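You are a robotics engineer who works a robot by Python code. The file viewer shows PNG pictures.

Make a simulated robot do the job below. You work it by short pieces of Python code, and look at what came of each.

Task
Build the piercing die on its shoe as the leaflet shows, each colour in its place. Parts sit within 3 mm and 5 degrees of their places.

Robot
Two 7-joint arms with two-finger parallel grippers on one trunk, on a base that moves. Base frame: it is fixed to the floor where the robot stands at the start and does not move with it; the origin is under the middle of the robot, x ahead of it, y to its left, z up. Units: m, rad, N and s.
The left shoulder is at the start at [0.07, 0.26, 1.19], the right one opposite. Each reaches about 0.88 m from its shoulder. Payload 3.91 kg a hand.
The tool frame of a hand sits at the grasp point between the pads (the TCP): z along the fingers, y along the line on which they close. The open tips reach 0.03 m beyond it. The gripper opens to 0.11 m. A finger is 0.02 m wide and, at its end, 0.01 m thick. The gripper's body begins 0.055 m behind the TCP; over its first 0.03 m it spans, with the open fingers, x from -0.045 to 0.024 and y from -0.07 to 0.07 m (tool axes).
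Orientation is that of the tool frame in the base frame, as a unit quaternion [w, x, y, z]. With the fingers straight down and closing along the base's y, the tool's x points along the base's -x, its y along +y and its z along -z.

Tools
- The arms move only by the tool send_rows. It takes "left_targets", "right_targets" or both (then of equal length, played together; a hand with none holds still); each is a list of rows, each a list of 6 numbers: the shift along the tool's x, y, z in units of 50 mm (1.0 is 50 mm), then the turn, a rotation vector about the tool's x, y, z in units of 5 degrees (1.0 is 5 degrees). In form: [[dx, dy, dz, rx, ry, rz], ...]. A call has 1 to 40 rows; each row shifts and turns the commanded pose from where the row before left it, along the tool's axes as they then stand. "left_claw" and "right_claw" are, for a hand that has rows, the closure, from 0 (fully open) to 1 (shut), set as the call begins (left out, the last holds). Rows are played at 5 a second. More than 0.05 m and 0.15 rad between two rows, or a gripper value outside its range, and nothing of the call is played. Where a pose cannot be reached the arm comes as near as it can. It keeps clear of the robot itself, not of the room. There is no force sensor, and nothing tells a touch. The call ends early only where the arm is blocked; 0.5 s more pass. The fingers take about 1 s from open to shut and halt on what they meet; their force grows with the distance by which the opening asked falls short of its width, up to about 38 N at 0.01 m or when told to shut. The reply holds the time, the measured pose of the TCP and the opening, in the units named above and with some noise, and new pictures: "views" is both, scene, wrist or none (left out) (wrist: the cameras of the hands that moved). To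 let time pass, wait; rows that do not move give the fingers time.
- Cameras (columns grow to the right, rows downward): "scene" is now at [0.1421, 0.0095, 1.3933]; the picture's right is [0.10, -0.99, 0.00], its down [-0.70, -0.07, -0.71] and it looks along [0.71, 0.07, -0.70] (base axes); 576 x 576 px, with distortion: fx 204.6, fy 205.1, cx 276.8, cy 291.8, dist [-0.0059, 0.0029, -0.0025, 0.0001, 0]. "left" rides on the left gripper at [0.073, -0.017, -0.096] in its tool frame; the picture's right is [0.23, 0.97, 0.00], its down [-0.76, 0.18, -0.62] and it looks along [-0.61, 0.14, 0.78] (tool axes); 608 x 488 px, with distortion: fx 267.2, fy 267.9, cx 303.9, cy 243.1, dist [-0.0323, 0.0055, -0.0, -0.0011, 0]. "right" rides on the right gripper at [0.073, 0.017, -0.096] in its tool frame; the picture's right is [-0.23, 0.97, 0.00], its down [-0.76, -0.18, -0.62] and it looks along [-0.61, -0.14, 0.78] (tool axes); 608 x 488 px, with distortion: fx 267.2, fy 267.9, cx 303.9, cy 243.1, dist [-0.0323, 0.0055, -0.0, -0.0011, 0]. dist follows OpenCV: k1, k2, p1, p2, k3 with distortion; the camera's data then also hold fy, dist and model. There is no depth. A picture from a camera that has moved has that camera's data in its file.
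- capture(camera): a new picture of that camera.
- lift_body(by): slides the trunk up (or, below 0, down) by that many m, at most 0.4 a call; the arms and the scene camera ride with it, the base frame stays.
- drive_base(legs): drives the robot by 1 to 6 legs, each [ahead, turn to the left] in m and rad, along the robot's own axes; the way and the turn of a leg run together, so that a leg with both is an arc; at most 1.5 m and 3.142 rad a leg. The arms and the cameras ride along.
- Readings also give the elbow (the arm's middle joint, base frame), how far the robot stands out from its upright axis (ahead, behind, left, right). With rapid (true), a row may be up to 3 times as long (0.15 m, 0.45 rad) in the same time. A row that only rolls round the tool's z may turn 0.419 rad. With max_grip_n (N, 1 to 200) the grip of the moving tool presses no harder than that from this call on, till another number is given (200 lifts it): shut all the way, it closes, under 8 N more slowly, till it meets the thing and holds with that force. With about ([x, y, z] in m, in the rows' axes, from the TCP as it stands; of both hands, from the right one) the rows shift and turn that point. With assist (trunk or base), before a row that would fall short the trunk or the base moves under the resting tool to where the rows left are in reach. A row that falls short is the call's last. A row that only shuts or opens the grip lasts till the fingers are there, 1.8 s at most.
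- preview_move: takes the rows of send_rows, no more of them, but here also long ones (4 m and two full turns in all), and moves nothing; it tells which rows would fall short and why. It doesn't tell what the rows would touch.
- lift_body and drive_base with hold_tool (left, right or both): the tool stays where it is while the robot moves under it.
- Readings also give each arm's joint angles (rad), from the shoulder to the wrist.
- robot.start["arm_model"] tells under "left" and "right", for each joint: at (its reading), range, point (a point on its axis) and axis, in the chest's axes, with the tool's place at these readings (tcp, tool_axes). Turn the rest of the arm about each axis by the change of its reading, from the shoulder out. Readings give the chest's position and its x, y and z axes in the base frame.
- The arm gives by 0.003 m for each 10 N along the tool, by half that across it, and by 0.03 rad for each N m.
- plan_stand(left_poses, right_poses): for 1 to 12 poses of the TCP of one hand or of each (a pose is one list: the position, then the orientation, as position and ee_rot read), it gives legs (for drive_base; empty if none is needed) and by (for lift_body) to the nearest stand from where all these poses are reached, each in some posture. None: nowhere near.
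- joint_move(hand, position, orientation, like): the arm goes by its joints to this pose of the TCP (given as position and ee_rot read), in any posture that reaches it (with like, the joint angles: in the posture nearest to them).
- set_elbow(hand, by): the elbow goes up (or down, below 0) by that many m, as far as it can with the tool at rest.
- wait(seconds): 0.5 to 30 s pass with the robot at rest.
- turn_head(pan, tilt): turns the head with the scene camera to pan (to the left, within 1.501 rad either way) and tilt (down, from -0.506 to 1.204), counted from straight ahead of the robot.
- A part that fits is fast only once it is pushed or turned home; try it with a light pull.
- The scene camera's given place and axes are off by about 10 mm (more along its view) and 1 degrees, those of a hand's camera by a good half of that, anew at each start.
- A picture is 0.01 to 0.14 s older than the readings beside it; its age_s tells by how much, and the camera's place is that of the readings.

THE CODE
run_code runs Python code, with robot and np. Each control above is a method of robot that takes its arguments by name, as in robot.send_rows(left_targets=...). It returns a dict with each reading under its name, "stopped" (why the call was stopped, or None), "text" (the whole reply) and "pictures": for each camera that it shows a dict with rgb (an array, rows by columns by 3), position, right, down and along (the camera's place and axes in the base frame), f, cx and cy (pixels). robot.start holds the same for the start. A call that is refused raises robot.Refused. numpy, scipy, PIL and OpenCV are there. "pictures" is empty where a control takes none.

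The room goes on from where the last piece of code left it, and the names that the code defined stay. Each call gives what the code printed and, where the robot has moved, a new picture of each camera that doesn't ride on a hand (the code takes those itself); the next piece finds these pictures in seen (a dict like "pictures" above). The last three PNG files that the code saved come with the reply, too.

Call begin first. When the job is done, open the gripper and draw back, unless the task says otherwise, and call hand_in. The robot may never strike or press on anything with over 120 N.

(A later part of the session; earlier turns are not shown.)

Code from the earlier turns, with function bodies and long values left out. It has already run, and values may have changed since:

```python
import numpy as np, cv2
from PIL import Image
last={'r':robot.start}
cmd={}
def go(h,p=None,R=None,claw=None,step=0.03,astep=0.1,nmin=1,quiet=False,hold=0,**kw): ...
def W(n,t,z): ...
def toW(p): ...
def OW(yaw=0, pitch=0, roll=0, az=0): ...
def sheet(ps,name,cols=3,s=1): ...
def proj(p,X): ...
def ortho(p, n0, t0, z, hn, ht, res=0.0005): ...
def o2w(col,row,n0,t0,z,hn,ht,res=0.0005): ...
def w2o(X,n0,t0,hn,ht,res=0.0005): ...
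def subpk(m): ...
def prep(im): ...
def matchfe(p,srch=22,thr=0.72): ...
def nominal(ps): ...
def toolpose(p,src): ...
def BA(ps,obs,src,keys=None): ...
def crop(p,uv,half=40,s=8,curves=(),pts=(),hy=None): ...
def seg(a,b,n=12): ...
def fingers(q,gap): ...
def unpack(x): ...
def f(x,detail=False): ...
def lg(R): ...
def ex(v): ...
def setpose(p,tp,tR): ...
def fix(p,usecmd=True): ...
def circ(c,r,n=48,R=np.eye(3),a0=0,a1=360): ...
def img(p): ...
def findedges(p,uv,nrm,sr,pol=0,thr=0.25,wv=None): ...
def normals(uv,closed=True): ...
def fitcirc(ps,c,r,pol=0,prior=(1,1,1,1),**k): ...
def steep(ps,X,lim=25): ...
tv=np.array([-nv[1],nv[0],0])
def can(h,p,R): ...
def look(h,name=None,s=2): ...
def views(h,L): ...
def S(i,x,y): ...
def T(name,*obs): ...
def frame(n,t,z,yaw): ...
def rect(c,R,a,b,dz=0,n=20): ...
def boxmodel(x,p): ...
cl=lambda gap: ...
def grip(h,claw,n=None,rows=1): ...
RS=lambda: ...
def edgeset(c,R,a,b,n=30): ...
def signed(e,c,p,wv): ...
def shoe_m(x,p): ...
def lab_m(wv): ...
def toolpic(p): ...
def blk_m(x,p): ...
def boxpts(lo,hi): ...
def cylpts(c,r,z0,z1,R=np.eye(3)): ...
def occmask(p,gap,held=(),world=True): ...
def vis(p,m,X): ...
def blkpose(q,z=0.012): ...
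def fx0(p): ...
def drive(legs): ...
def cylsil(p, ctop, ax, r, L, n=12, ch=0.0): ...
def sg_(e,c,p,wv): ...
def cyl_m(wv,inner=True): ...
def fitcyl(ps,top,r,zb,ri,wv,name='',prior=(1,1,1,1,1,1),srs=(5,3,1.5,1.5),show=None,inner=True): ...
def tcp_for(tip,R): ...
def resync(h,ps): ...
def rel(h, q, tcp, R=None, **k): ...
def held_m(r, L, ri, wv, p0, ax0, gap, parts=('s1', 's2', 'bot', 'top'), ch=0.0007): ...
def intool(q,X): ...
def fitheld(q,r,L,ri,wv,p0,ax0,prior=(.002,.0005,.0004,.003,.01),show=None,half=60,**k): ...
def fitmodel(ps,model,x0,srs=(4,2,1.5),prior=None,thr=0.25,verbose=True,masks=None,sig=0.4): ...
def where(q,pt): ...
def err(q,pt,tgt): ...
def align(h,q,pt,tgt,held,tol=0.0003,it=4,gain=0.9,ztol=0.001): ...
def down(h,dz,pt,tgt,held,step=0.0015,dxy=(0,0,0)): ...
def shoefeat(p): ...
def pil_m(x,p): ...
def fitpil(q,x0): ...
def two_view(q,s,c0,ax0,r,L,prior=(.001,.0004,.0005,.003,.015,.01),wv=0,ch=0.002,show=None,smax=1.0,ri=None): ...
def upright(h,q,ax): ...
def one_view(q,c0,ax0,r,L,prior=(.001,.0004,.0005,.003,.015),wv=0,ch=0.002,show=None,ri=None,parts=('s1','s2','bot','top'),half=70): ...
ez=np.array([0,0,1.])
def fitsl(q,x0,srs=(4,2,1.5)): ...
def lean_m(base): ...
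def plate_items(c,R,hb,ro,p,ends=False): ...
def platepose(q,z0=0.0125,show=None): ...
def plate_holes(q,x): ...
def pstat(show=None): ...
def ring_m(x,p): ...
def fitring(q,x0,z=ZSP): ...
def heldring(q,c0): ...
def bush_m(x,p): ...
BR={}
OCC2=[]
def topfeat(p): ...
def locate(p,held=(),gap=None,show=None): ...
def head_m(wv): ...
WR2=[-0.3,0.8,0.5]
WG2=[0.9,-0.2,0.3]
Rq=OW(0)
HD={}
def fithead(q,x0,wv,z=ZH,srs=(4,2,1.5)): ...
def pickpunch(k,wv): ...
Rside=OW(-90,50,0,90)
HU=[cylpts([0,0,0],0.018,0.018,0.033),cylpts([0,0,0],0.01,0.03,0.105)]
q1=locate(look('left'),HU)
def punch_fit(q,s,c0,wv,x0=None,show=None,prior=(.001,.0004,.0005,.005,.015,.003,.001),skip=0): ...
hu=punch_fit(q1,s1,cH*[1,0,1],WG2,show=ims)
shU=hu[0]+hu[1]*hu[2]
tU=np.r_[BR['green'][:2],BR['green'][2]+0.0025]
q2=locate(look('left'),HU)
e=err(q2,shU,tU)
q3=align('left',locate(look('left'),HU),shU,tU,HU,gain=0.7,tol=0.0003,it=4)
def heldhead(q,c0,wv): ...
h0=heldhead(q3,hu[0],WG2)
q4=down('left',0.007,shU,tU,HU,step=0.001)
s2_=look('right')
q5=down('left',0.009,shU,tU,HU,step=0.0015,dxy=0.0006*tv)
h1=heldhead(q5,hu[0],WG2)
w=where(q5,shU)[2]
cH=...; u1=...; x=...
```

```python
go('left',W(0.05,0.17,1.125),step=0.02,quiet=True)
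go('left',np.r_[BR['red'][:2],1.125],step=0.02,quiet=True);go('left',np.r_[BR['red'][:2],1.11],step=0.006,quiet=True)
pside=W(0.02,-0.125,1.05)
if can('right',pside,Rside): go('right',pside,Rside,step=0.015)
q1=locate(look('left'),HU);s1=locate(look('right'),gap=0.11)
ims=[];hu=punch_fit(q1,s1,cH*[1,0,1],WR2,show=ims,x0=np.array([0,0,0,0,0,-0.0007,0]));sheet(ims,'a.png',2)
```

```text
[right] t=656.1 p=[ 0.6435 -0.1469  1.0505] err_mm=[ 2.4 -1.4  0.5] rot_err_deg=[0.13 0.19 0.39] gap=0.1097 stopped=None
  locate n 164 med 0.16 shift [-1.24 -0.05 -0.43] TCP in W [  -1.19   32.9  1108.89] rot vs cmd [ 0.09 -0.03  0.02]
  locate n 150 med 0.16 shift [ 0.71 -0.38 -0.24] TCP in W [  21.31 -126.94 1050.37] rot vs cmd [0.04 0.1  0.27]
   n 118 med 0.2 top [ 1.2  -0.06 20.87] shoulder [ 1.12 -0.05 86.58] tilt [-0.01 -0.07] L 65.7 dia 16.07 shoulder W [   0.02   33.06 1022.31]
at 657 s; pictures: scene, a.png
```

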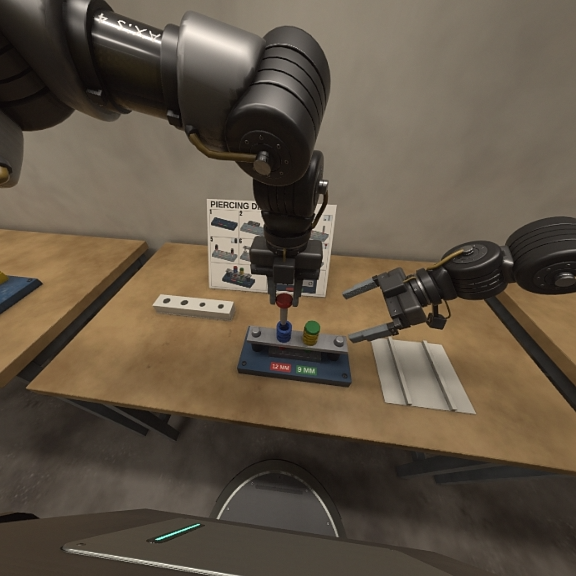

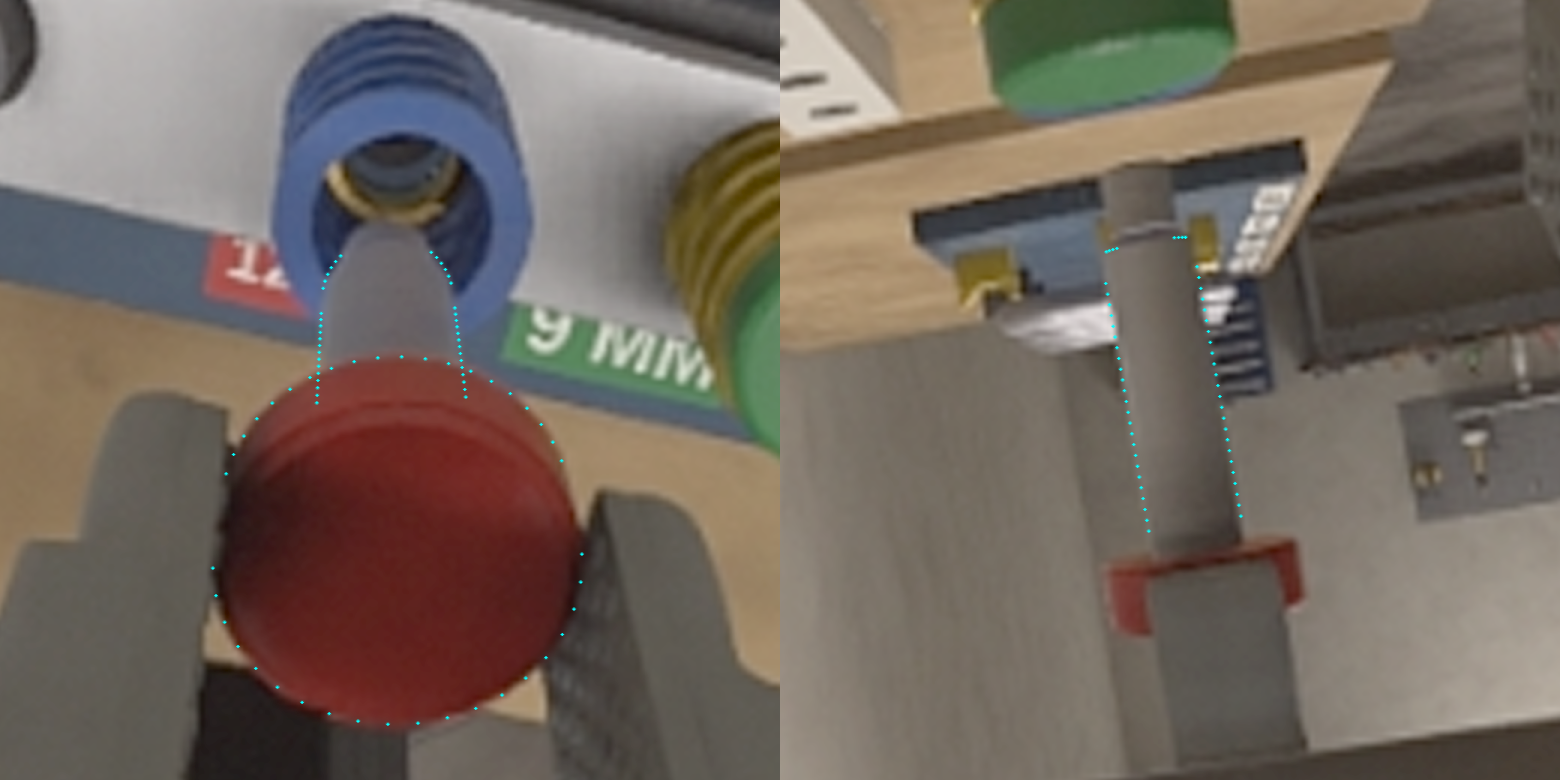

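```python
shU=hu[0]+hu[1]*0.0668;tU=np.r_[BR['red'][:2],BR['red'][2]+0.0025]
e=err(q1,shU,tU);go('left',cmd['left'][0]+e*[1,1,0]+[0,0,-0.022],step=0.005,quiet=True)
q2=locate(look('left'),HU);e=err(q2,shU,tU);print(e*1000)
go('left',cmd['left'][0]+e*[.7,.7,1]+[0,0,0.003],step=0.004,quiet=True)
q3=align('left',locate(look('left'),HU),shU,tU,HU,gain=0.7,tol=0.0003,it=4)
h0=heldhead(q3,hu[0],WR2)
q4=down('left',0.007,shU,tU,HU,step=0.001);h1=heldhead(q4,hu[0],WR2)
sheet([crop(q3,(304,190),65,5),crop(q4,(304,190),65,5)],'a.png',2)
```

```text
locate n 144 med 0.16 shift [-0.5   0.05 -0.34] TCP in W [   0.     30.15 1086.63] rot vs cmd [ 0.06 -0.02  0.01]
[ -1.3199   0.1055 -35.0185]
  locate n 139 med 0.18 shift [ 0.18  0.67 -0.71] TCP in W [  -0.78   31.6  1054.1 ] rot vs cmd [ 0.03 -0.03  0.03]
   err n,t,z [-0.45 -0.89 -2.49]
  locate n 140 med 0.18 shift [-0.24  0.5  -0.06] TCP in W [  -1.45   30.24 1052.31] rot vs cmd [ 0.06 -0.04  0.03]
   err n,t,z [ 0.19  0.43 -0.69]
  locate n 134 med 0.13 shift [-0.46  0.39 -0.43] TCP in W [  -1.21   31.05 1050.51] rot vs cmd [ 0.05 -0.03  0.03]
   err n,t,z [-0.03 -0.38  1.1 ]
  locate n 140 med 0.2 shift [-0.39  0.36 -0.29] TCP in W [  -1.71   29.85 1051.83] rot vs cmd [ 0.03 -0.02  0.02]
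   err n,t,z [ 0.5   0.85 -0.22]
  locate n 136 med 0.19 shift [-0.8   0.41 -0.23] TCP in W [  -1.56   30.68 1052.05] rot vs cmd [ 0.02 -0.01  0.03]
   final err n,t,z [ 0.36  0.03 -0.44]
   n 37 med 0.3 held head [ 0.81  0.09 21.  ]
  locate n 135 med 0.18 shift [-0.21  0.36 -0.56] TCP in W [  -1.04   30.61 1045.07] rot vs cmd [ 0.07 -0.07  0.  ]
   part n,t off [ 0.26 -0.06] z 957.4 lag z -1.61 gap 0.0333
   n 36 med 0.42 held head [ 0.76  0.07 21.  ]
at 668 s; pictures: scene, a.png
```

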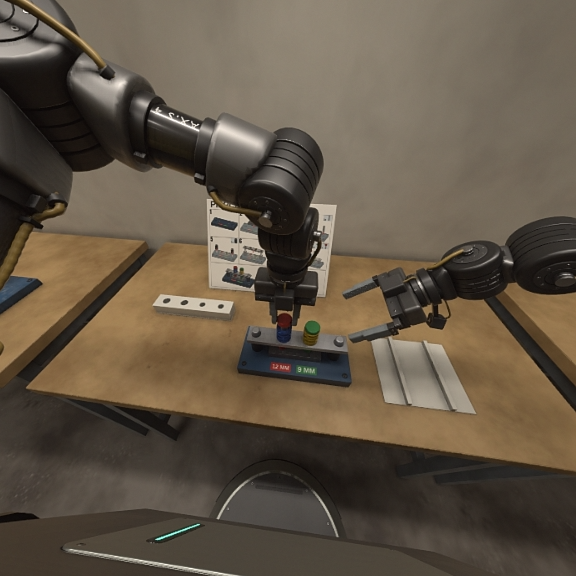

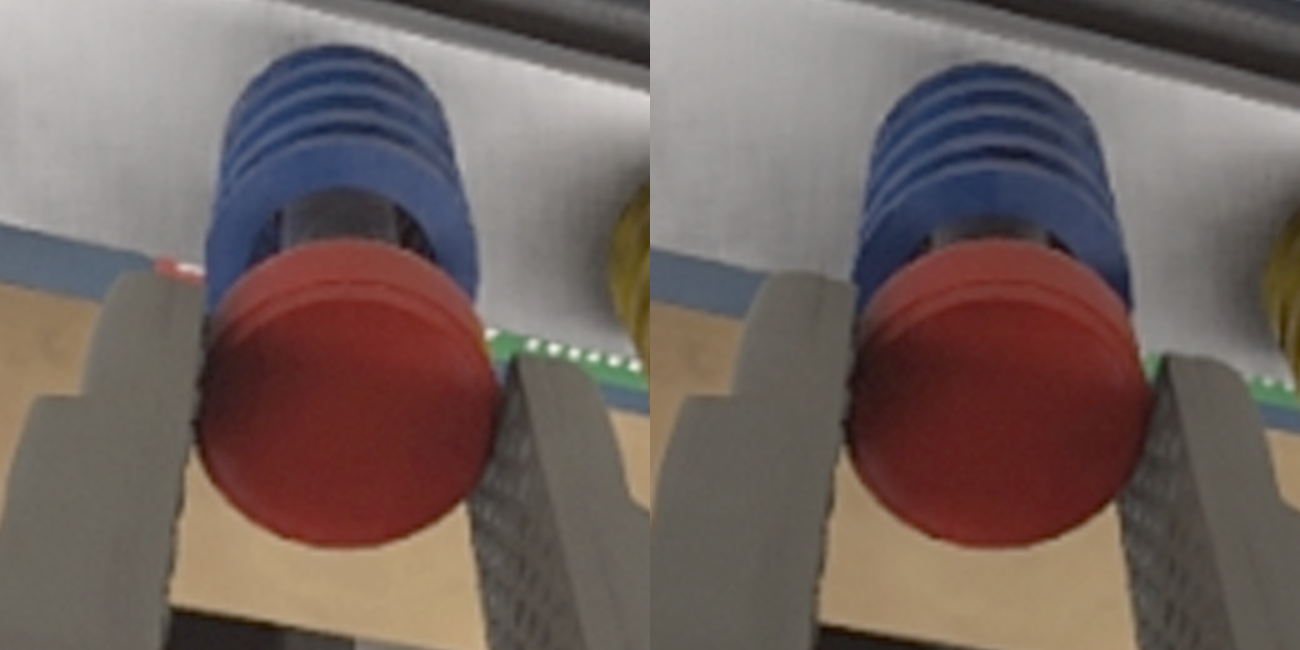

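```python
q5=down('left',0.010,shU,tU,HU,step=0.0015,dxy=0.0005*tv);h1=heldhead(q5,hu[0],WR2)
w=where(q5,shU)[2]
if w<0.949 and np.linalg.norm(h1-h0)<0.0012:
    q6=down('left',w-0.9397+0.001,shU,tU,HU,step=0.001);heldhead(q6,hu[0],WR2)
    if where(q6,shU)[2]<0.942:
        grip('left',cl(0.05));go('left',cmd['left'][0]+[0,0,0.06],step=0.01,quiet=True)
        OCC2.append(cylpts(np.r_[BR['red'][:2],0],0.018,0.995,1.008))
        q7=locate(look('left'));fithead(q7,BR['red'],WR2,1.0065)
        sheet([crop(q6,(304,190),65,5),crop(q7,(330,160),130,2.5)],'a.png',2)
```

```text
locate n 134 med 0.2 shift [-0.39  0.29  0.14] TCP in W [  -1.28   31.37 1035.06] rot vs cmd [-0.04 -0.17  0.01]
   part n,t off [0.12 0.5 ] z 947.39 lag z -1.62 gap 0.0333
   n 35 med 0.44 held head [ 0.71  0.09 21.02]
  locate n 129 med 0.21 shift [-0.48  0.72  0.44] TCP in W [  -1.22   31.32 1027.91] rot vs cmd [-0.06 -0.09  0.05]
   part n,t off [0.06 0.46] z 940.24 lag z -0.08 gap 0.0333
   n 25 med 0.16 held head [ 1.06 -0.   20.92]
[left] t=673.6 p=[ 0.5728 -0.0011  1.0258] err_mm=[-1.5  3.7 -2.2] rot_err_deg=[0.   0.   0.21] gap=0.0503 stopped=None
  locate n 146 med 0.16 shift [ 0.14 -0.49  0.03] TCP in W [  -0.35   32.1  1086.39] rot vs cmd [-0.05 -0.09  0.05]
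   n 35 med 0.11 head [  -0.32   31.27 1006.5 ] [16.73 10.95]
at 676 s; pictures: scene, a.png
```

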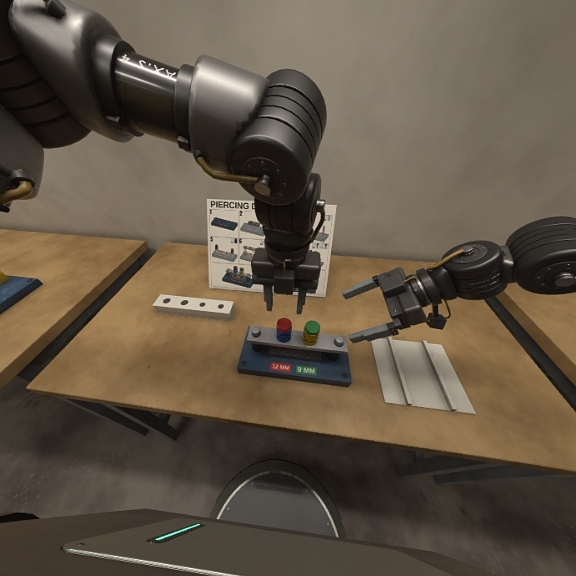

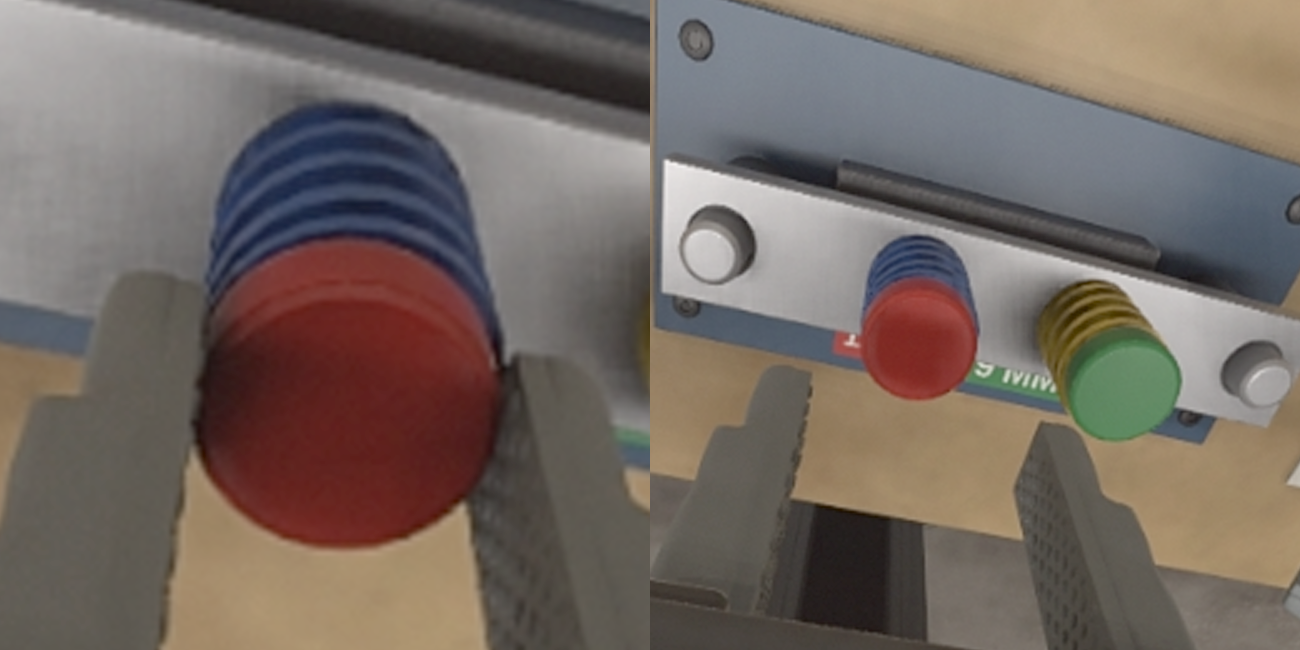

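```python
go('left',cmd['left'][0]+[0,0,0.02],quiet=True);grip('left',0)
VF=[locate(p) for p in views('left',[(-0.04,0.0,1.11,0),(0.0,0.05,1.11,60)])]
go('left',W(0.02,0.33,1.13),OW(0),quiet=True)
go('right',W(0.05,-0.2,1.06),Rside,quiet=True)
Rv=OW(-45,45,0,135);pv=W(0.115,-0.125,0.965)
if can('right',pv+[0,0,0.08],Rv):
    go('right',pv+[0,0,0.08],Rv,quiet=True)
    if can('right',pv,Rv): go('right',pv,Rv,step=0.015)
sF=locate(look('right'))
for k,wv in (('red',WR2),('green',WG2)):
    x=fitmodel(VF+[sF,q7],head_m(wv),np.r_[BR[k][:2],1.0065,0.0167,0.011],srs=(3,2,1.2),prior=(.003,.003,.003,.0002,.0003));print(k,'head',(toW(x[:3])*1000).round(1))
im=crop(sF,proj(sF,W(0,0,0.94)),170,4.5,hy=115);Image.fromarray(im).rotate(180).save('a.png')
Image.fromarray(crop(VF[0],proj(VF[0],W(0,0,0.94)),190,4,hy=110)).save('b.png')
```

```text
[left] t=677.7 p=[ 0.5735 -0.0023  1.1058] err_mm=[-0.8  2.5 -2.2] rot_err_deg=[-0.23 -0.04 -0.02] gap=0.1098 stopped=None
  locate n 236 med 0.1 shift [-0.35  0.53 -0.79] TCP in W [ -40.56    1.87 1107.99] rot vs cmd [-0.1 -0.1  0. ]
  locate n 285 med 0.18 shift [-0.25 -0.5  -0.94] TCP in W [  -0.17   51.57 1108.45] rot vs cmd [-0.14 -0.05 -0.29]
[right] t=690.1 p=[ 0.7318 -0.1184  0.9654] err_mm=[ 0.2 -1.9  0.4] rot_err_deg=[0.18 0.33 0.3 ] gap=0.1097 stopped=None
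  locate n 99 med 0.33 shift [-0.5  -0.17 -0.12] TCP in W [ 113.86 -126.74  965.03] rot vs cmd [0.11 0.2  0.19]
   n 144 med 0.31 red head [   0.5   30.8 1006.7]
   n 172 med 0.16 green head [   0.2  -32.9 1006.9]
at 691 s; pictures: scene, a.png, b.png
```

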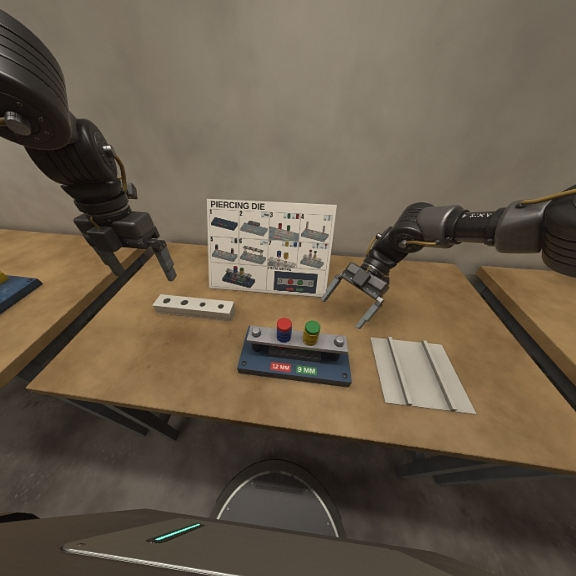

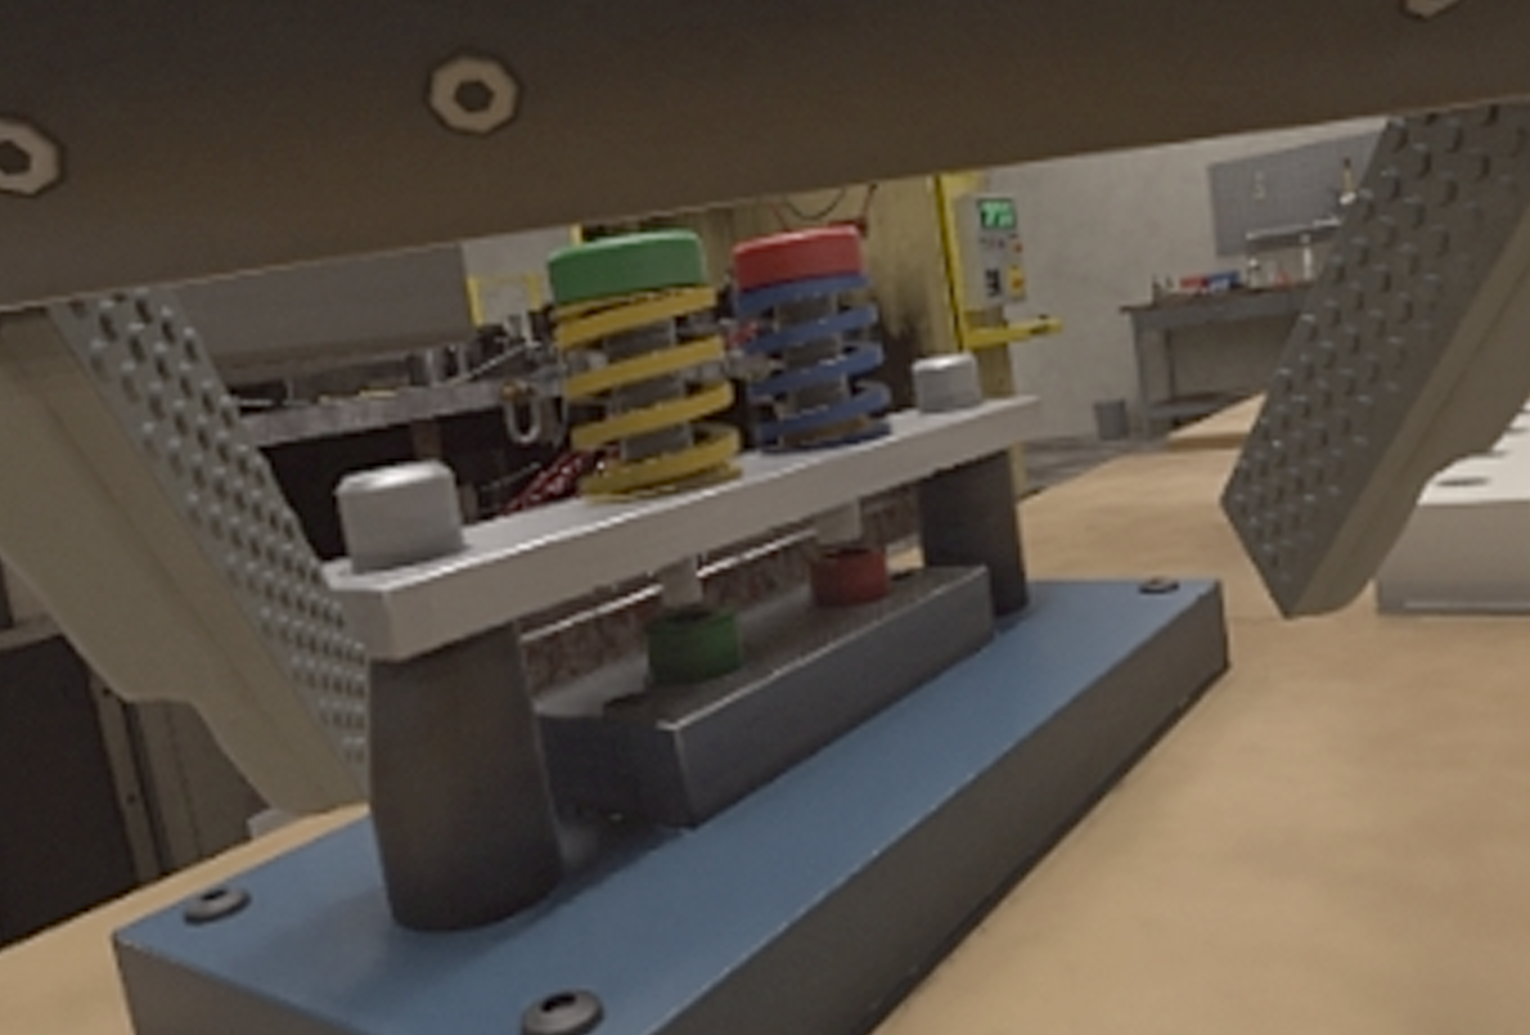

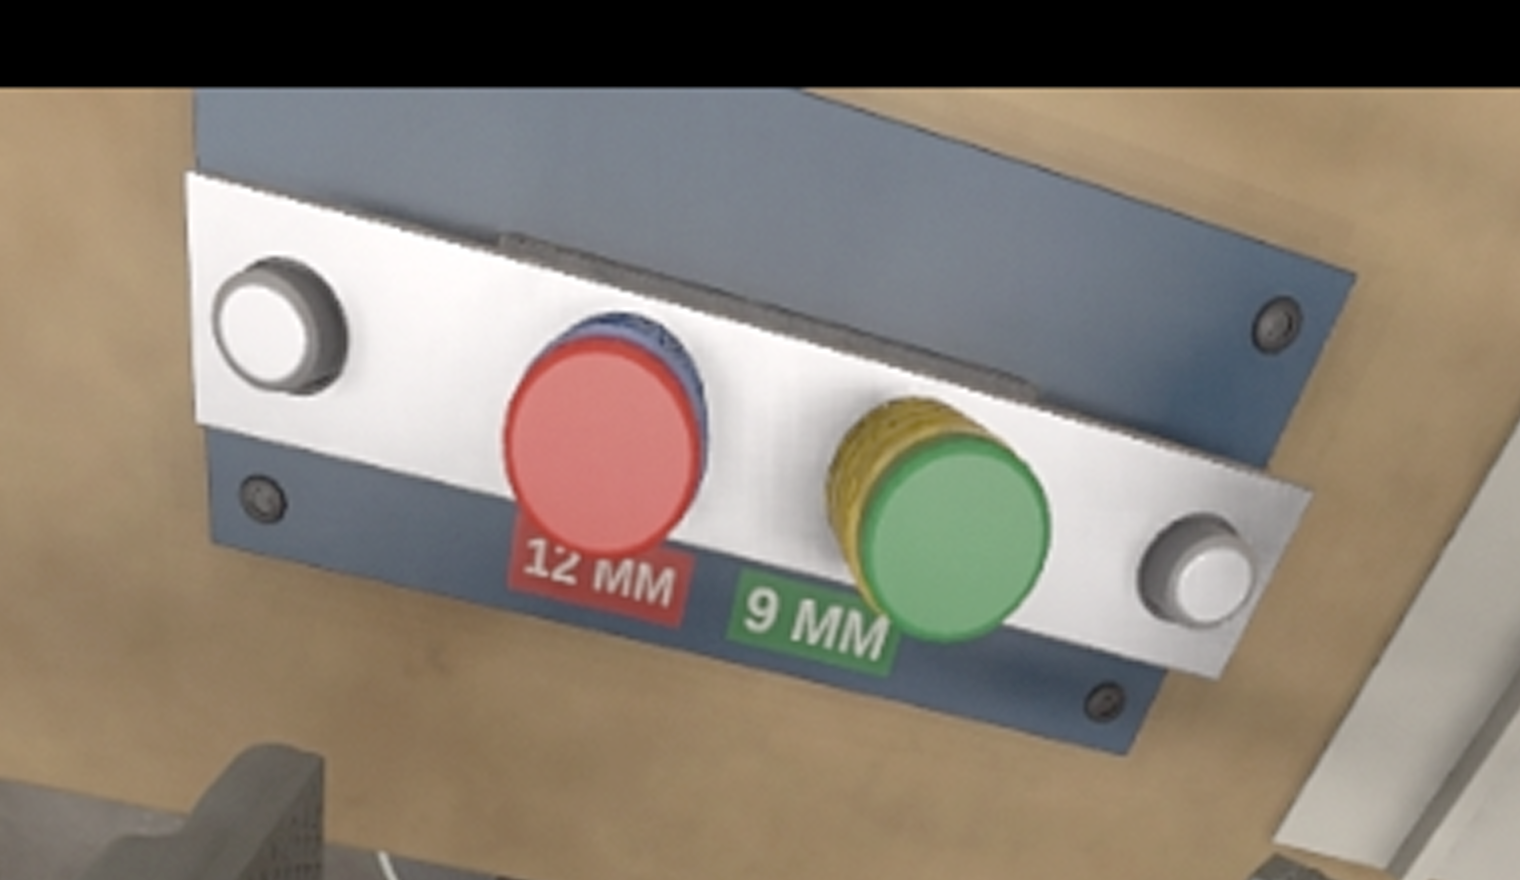

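```python
go('right',W(0.11,-0.17,1.08),Rv,step=0.015,quiet=True)
go('right',W(0.0,-0.3,1.14),OW(-30))
last['r']=robot.wait(seconds=2)
print(last['r']['left_finger_gap'],last['r']['right_finger_gap'])
p=robot.capture(camera='scene')['pictures']['scene']
Image.fromarray(p['rgb'][180:440,110:490]).resize((1520,1040),Image.LANCZOS).save('a.png')
```

```text
[right] t=695.3 p=[ 0.6779 -0.3199  1.143 ] err_mm=[ 2.5 -1.7  3. ] rot_err_deg=[ 0.08 -0.35  0.67] gap=0.1097 stopped=None
0.1098 0.1097
at 697 s; pictures: scene, a.png
```

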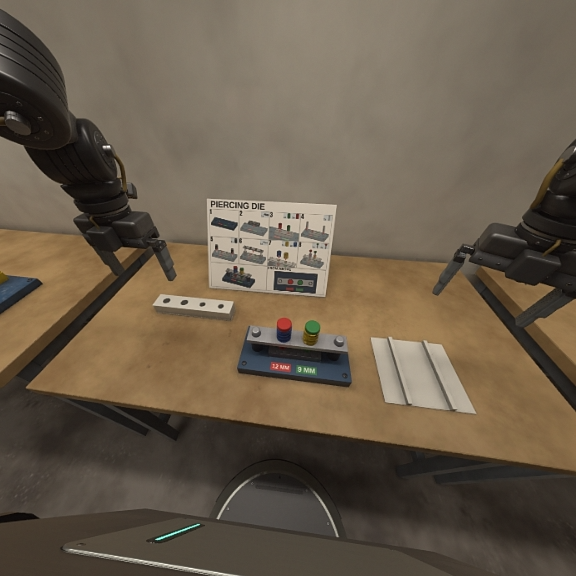

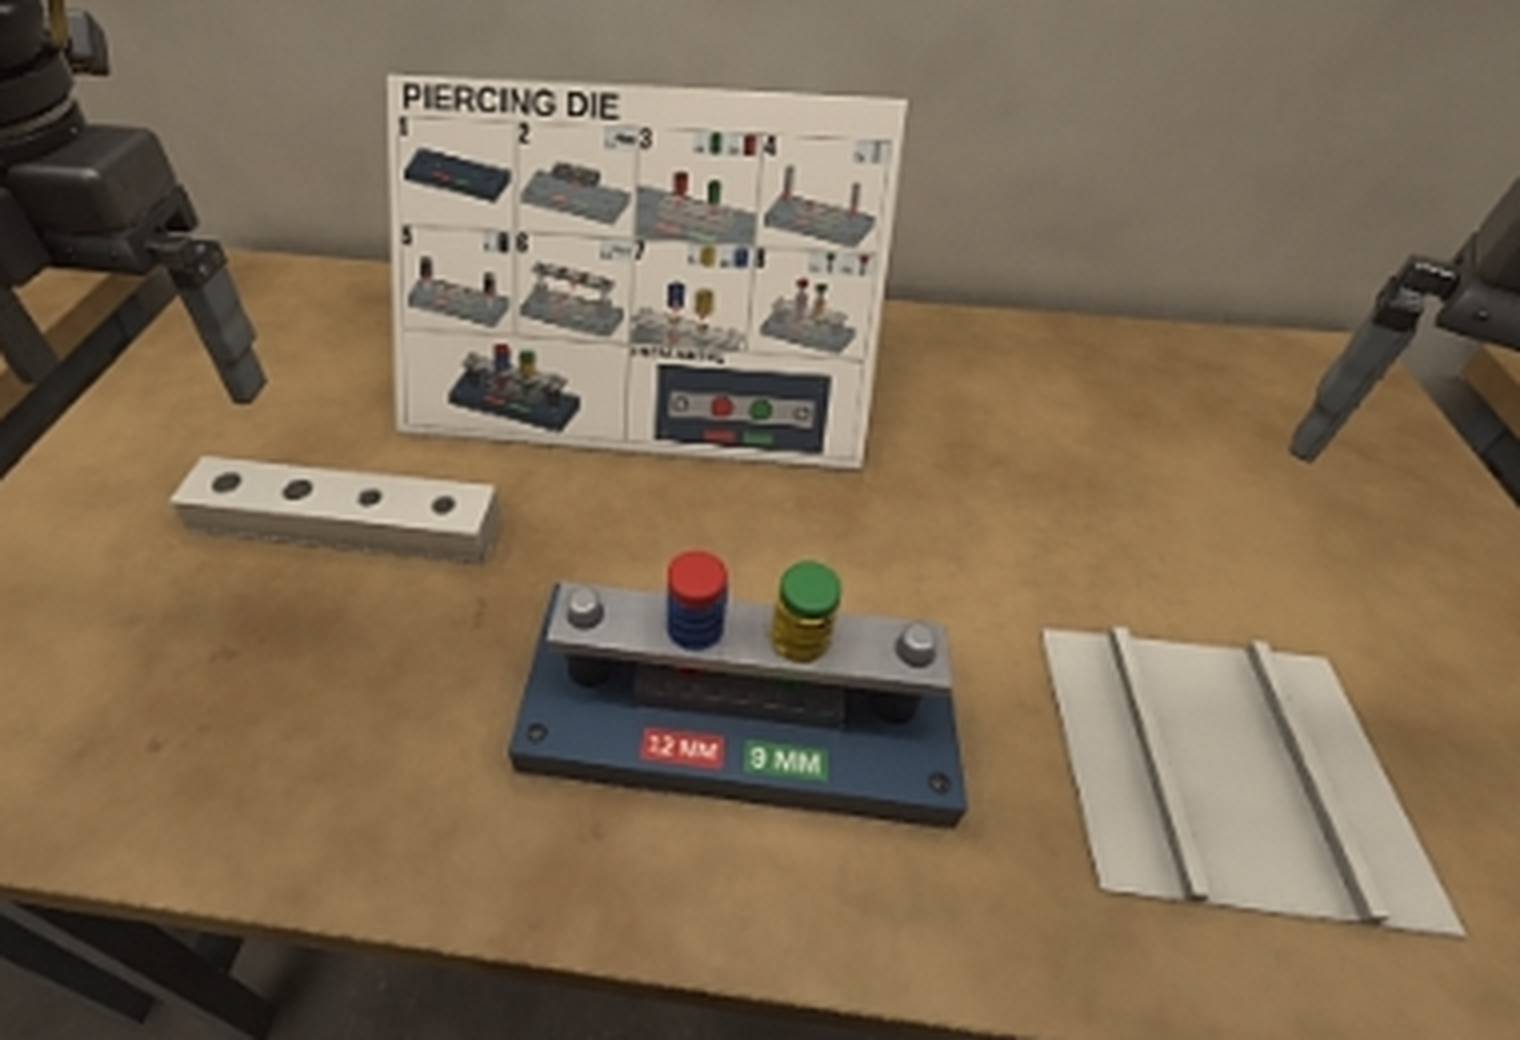

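Request:
hand_in()

```text
Handed in.
```

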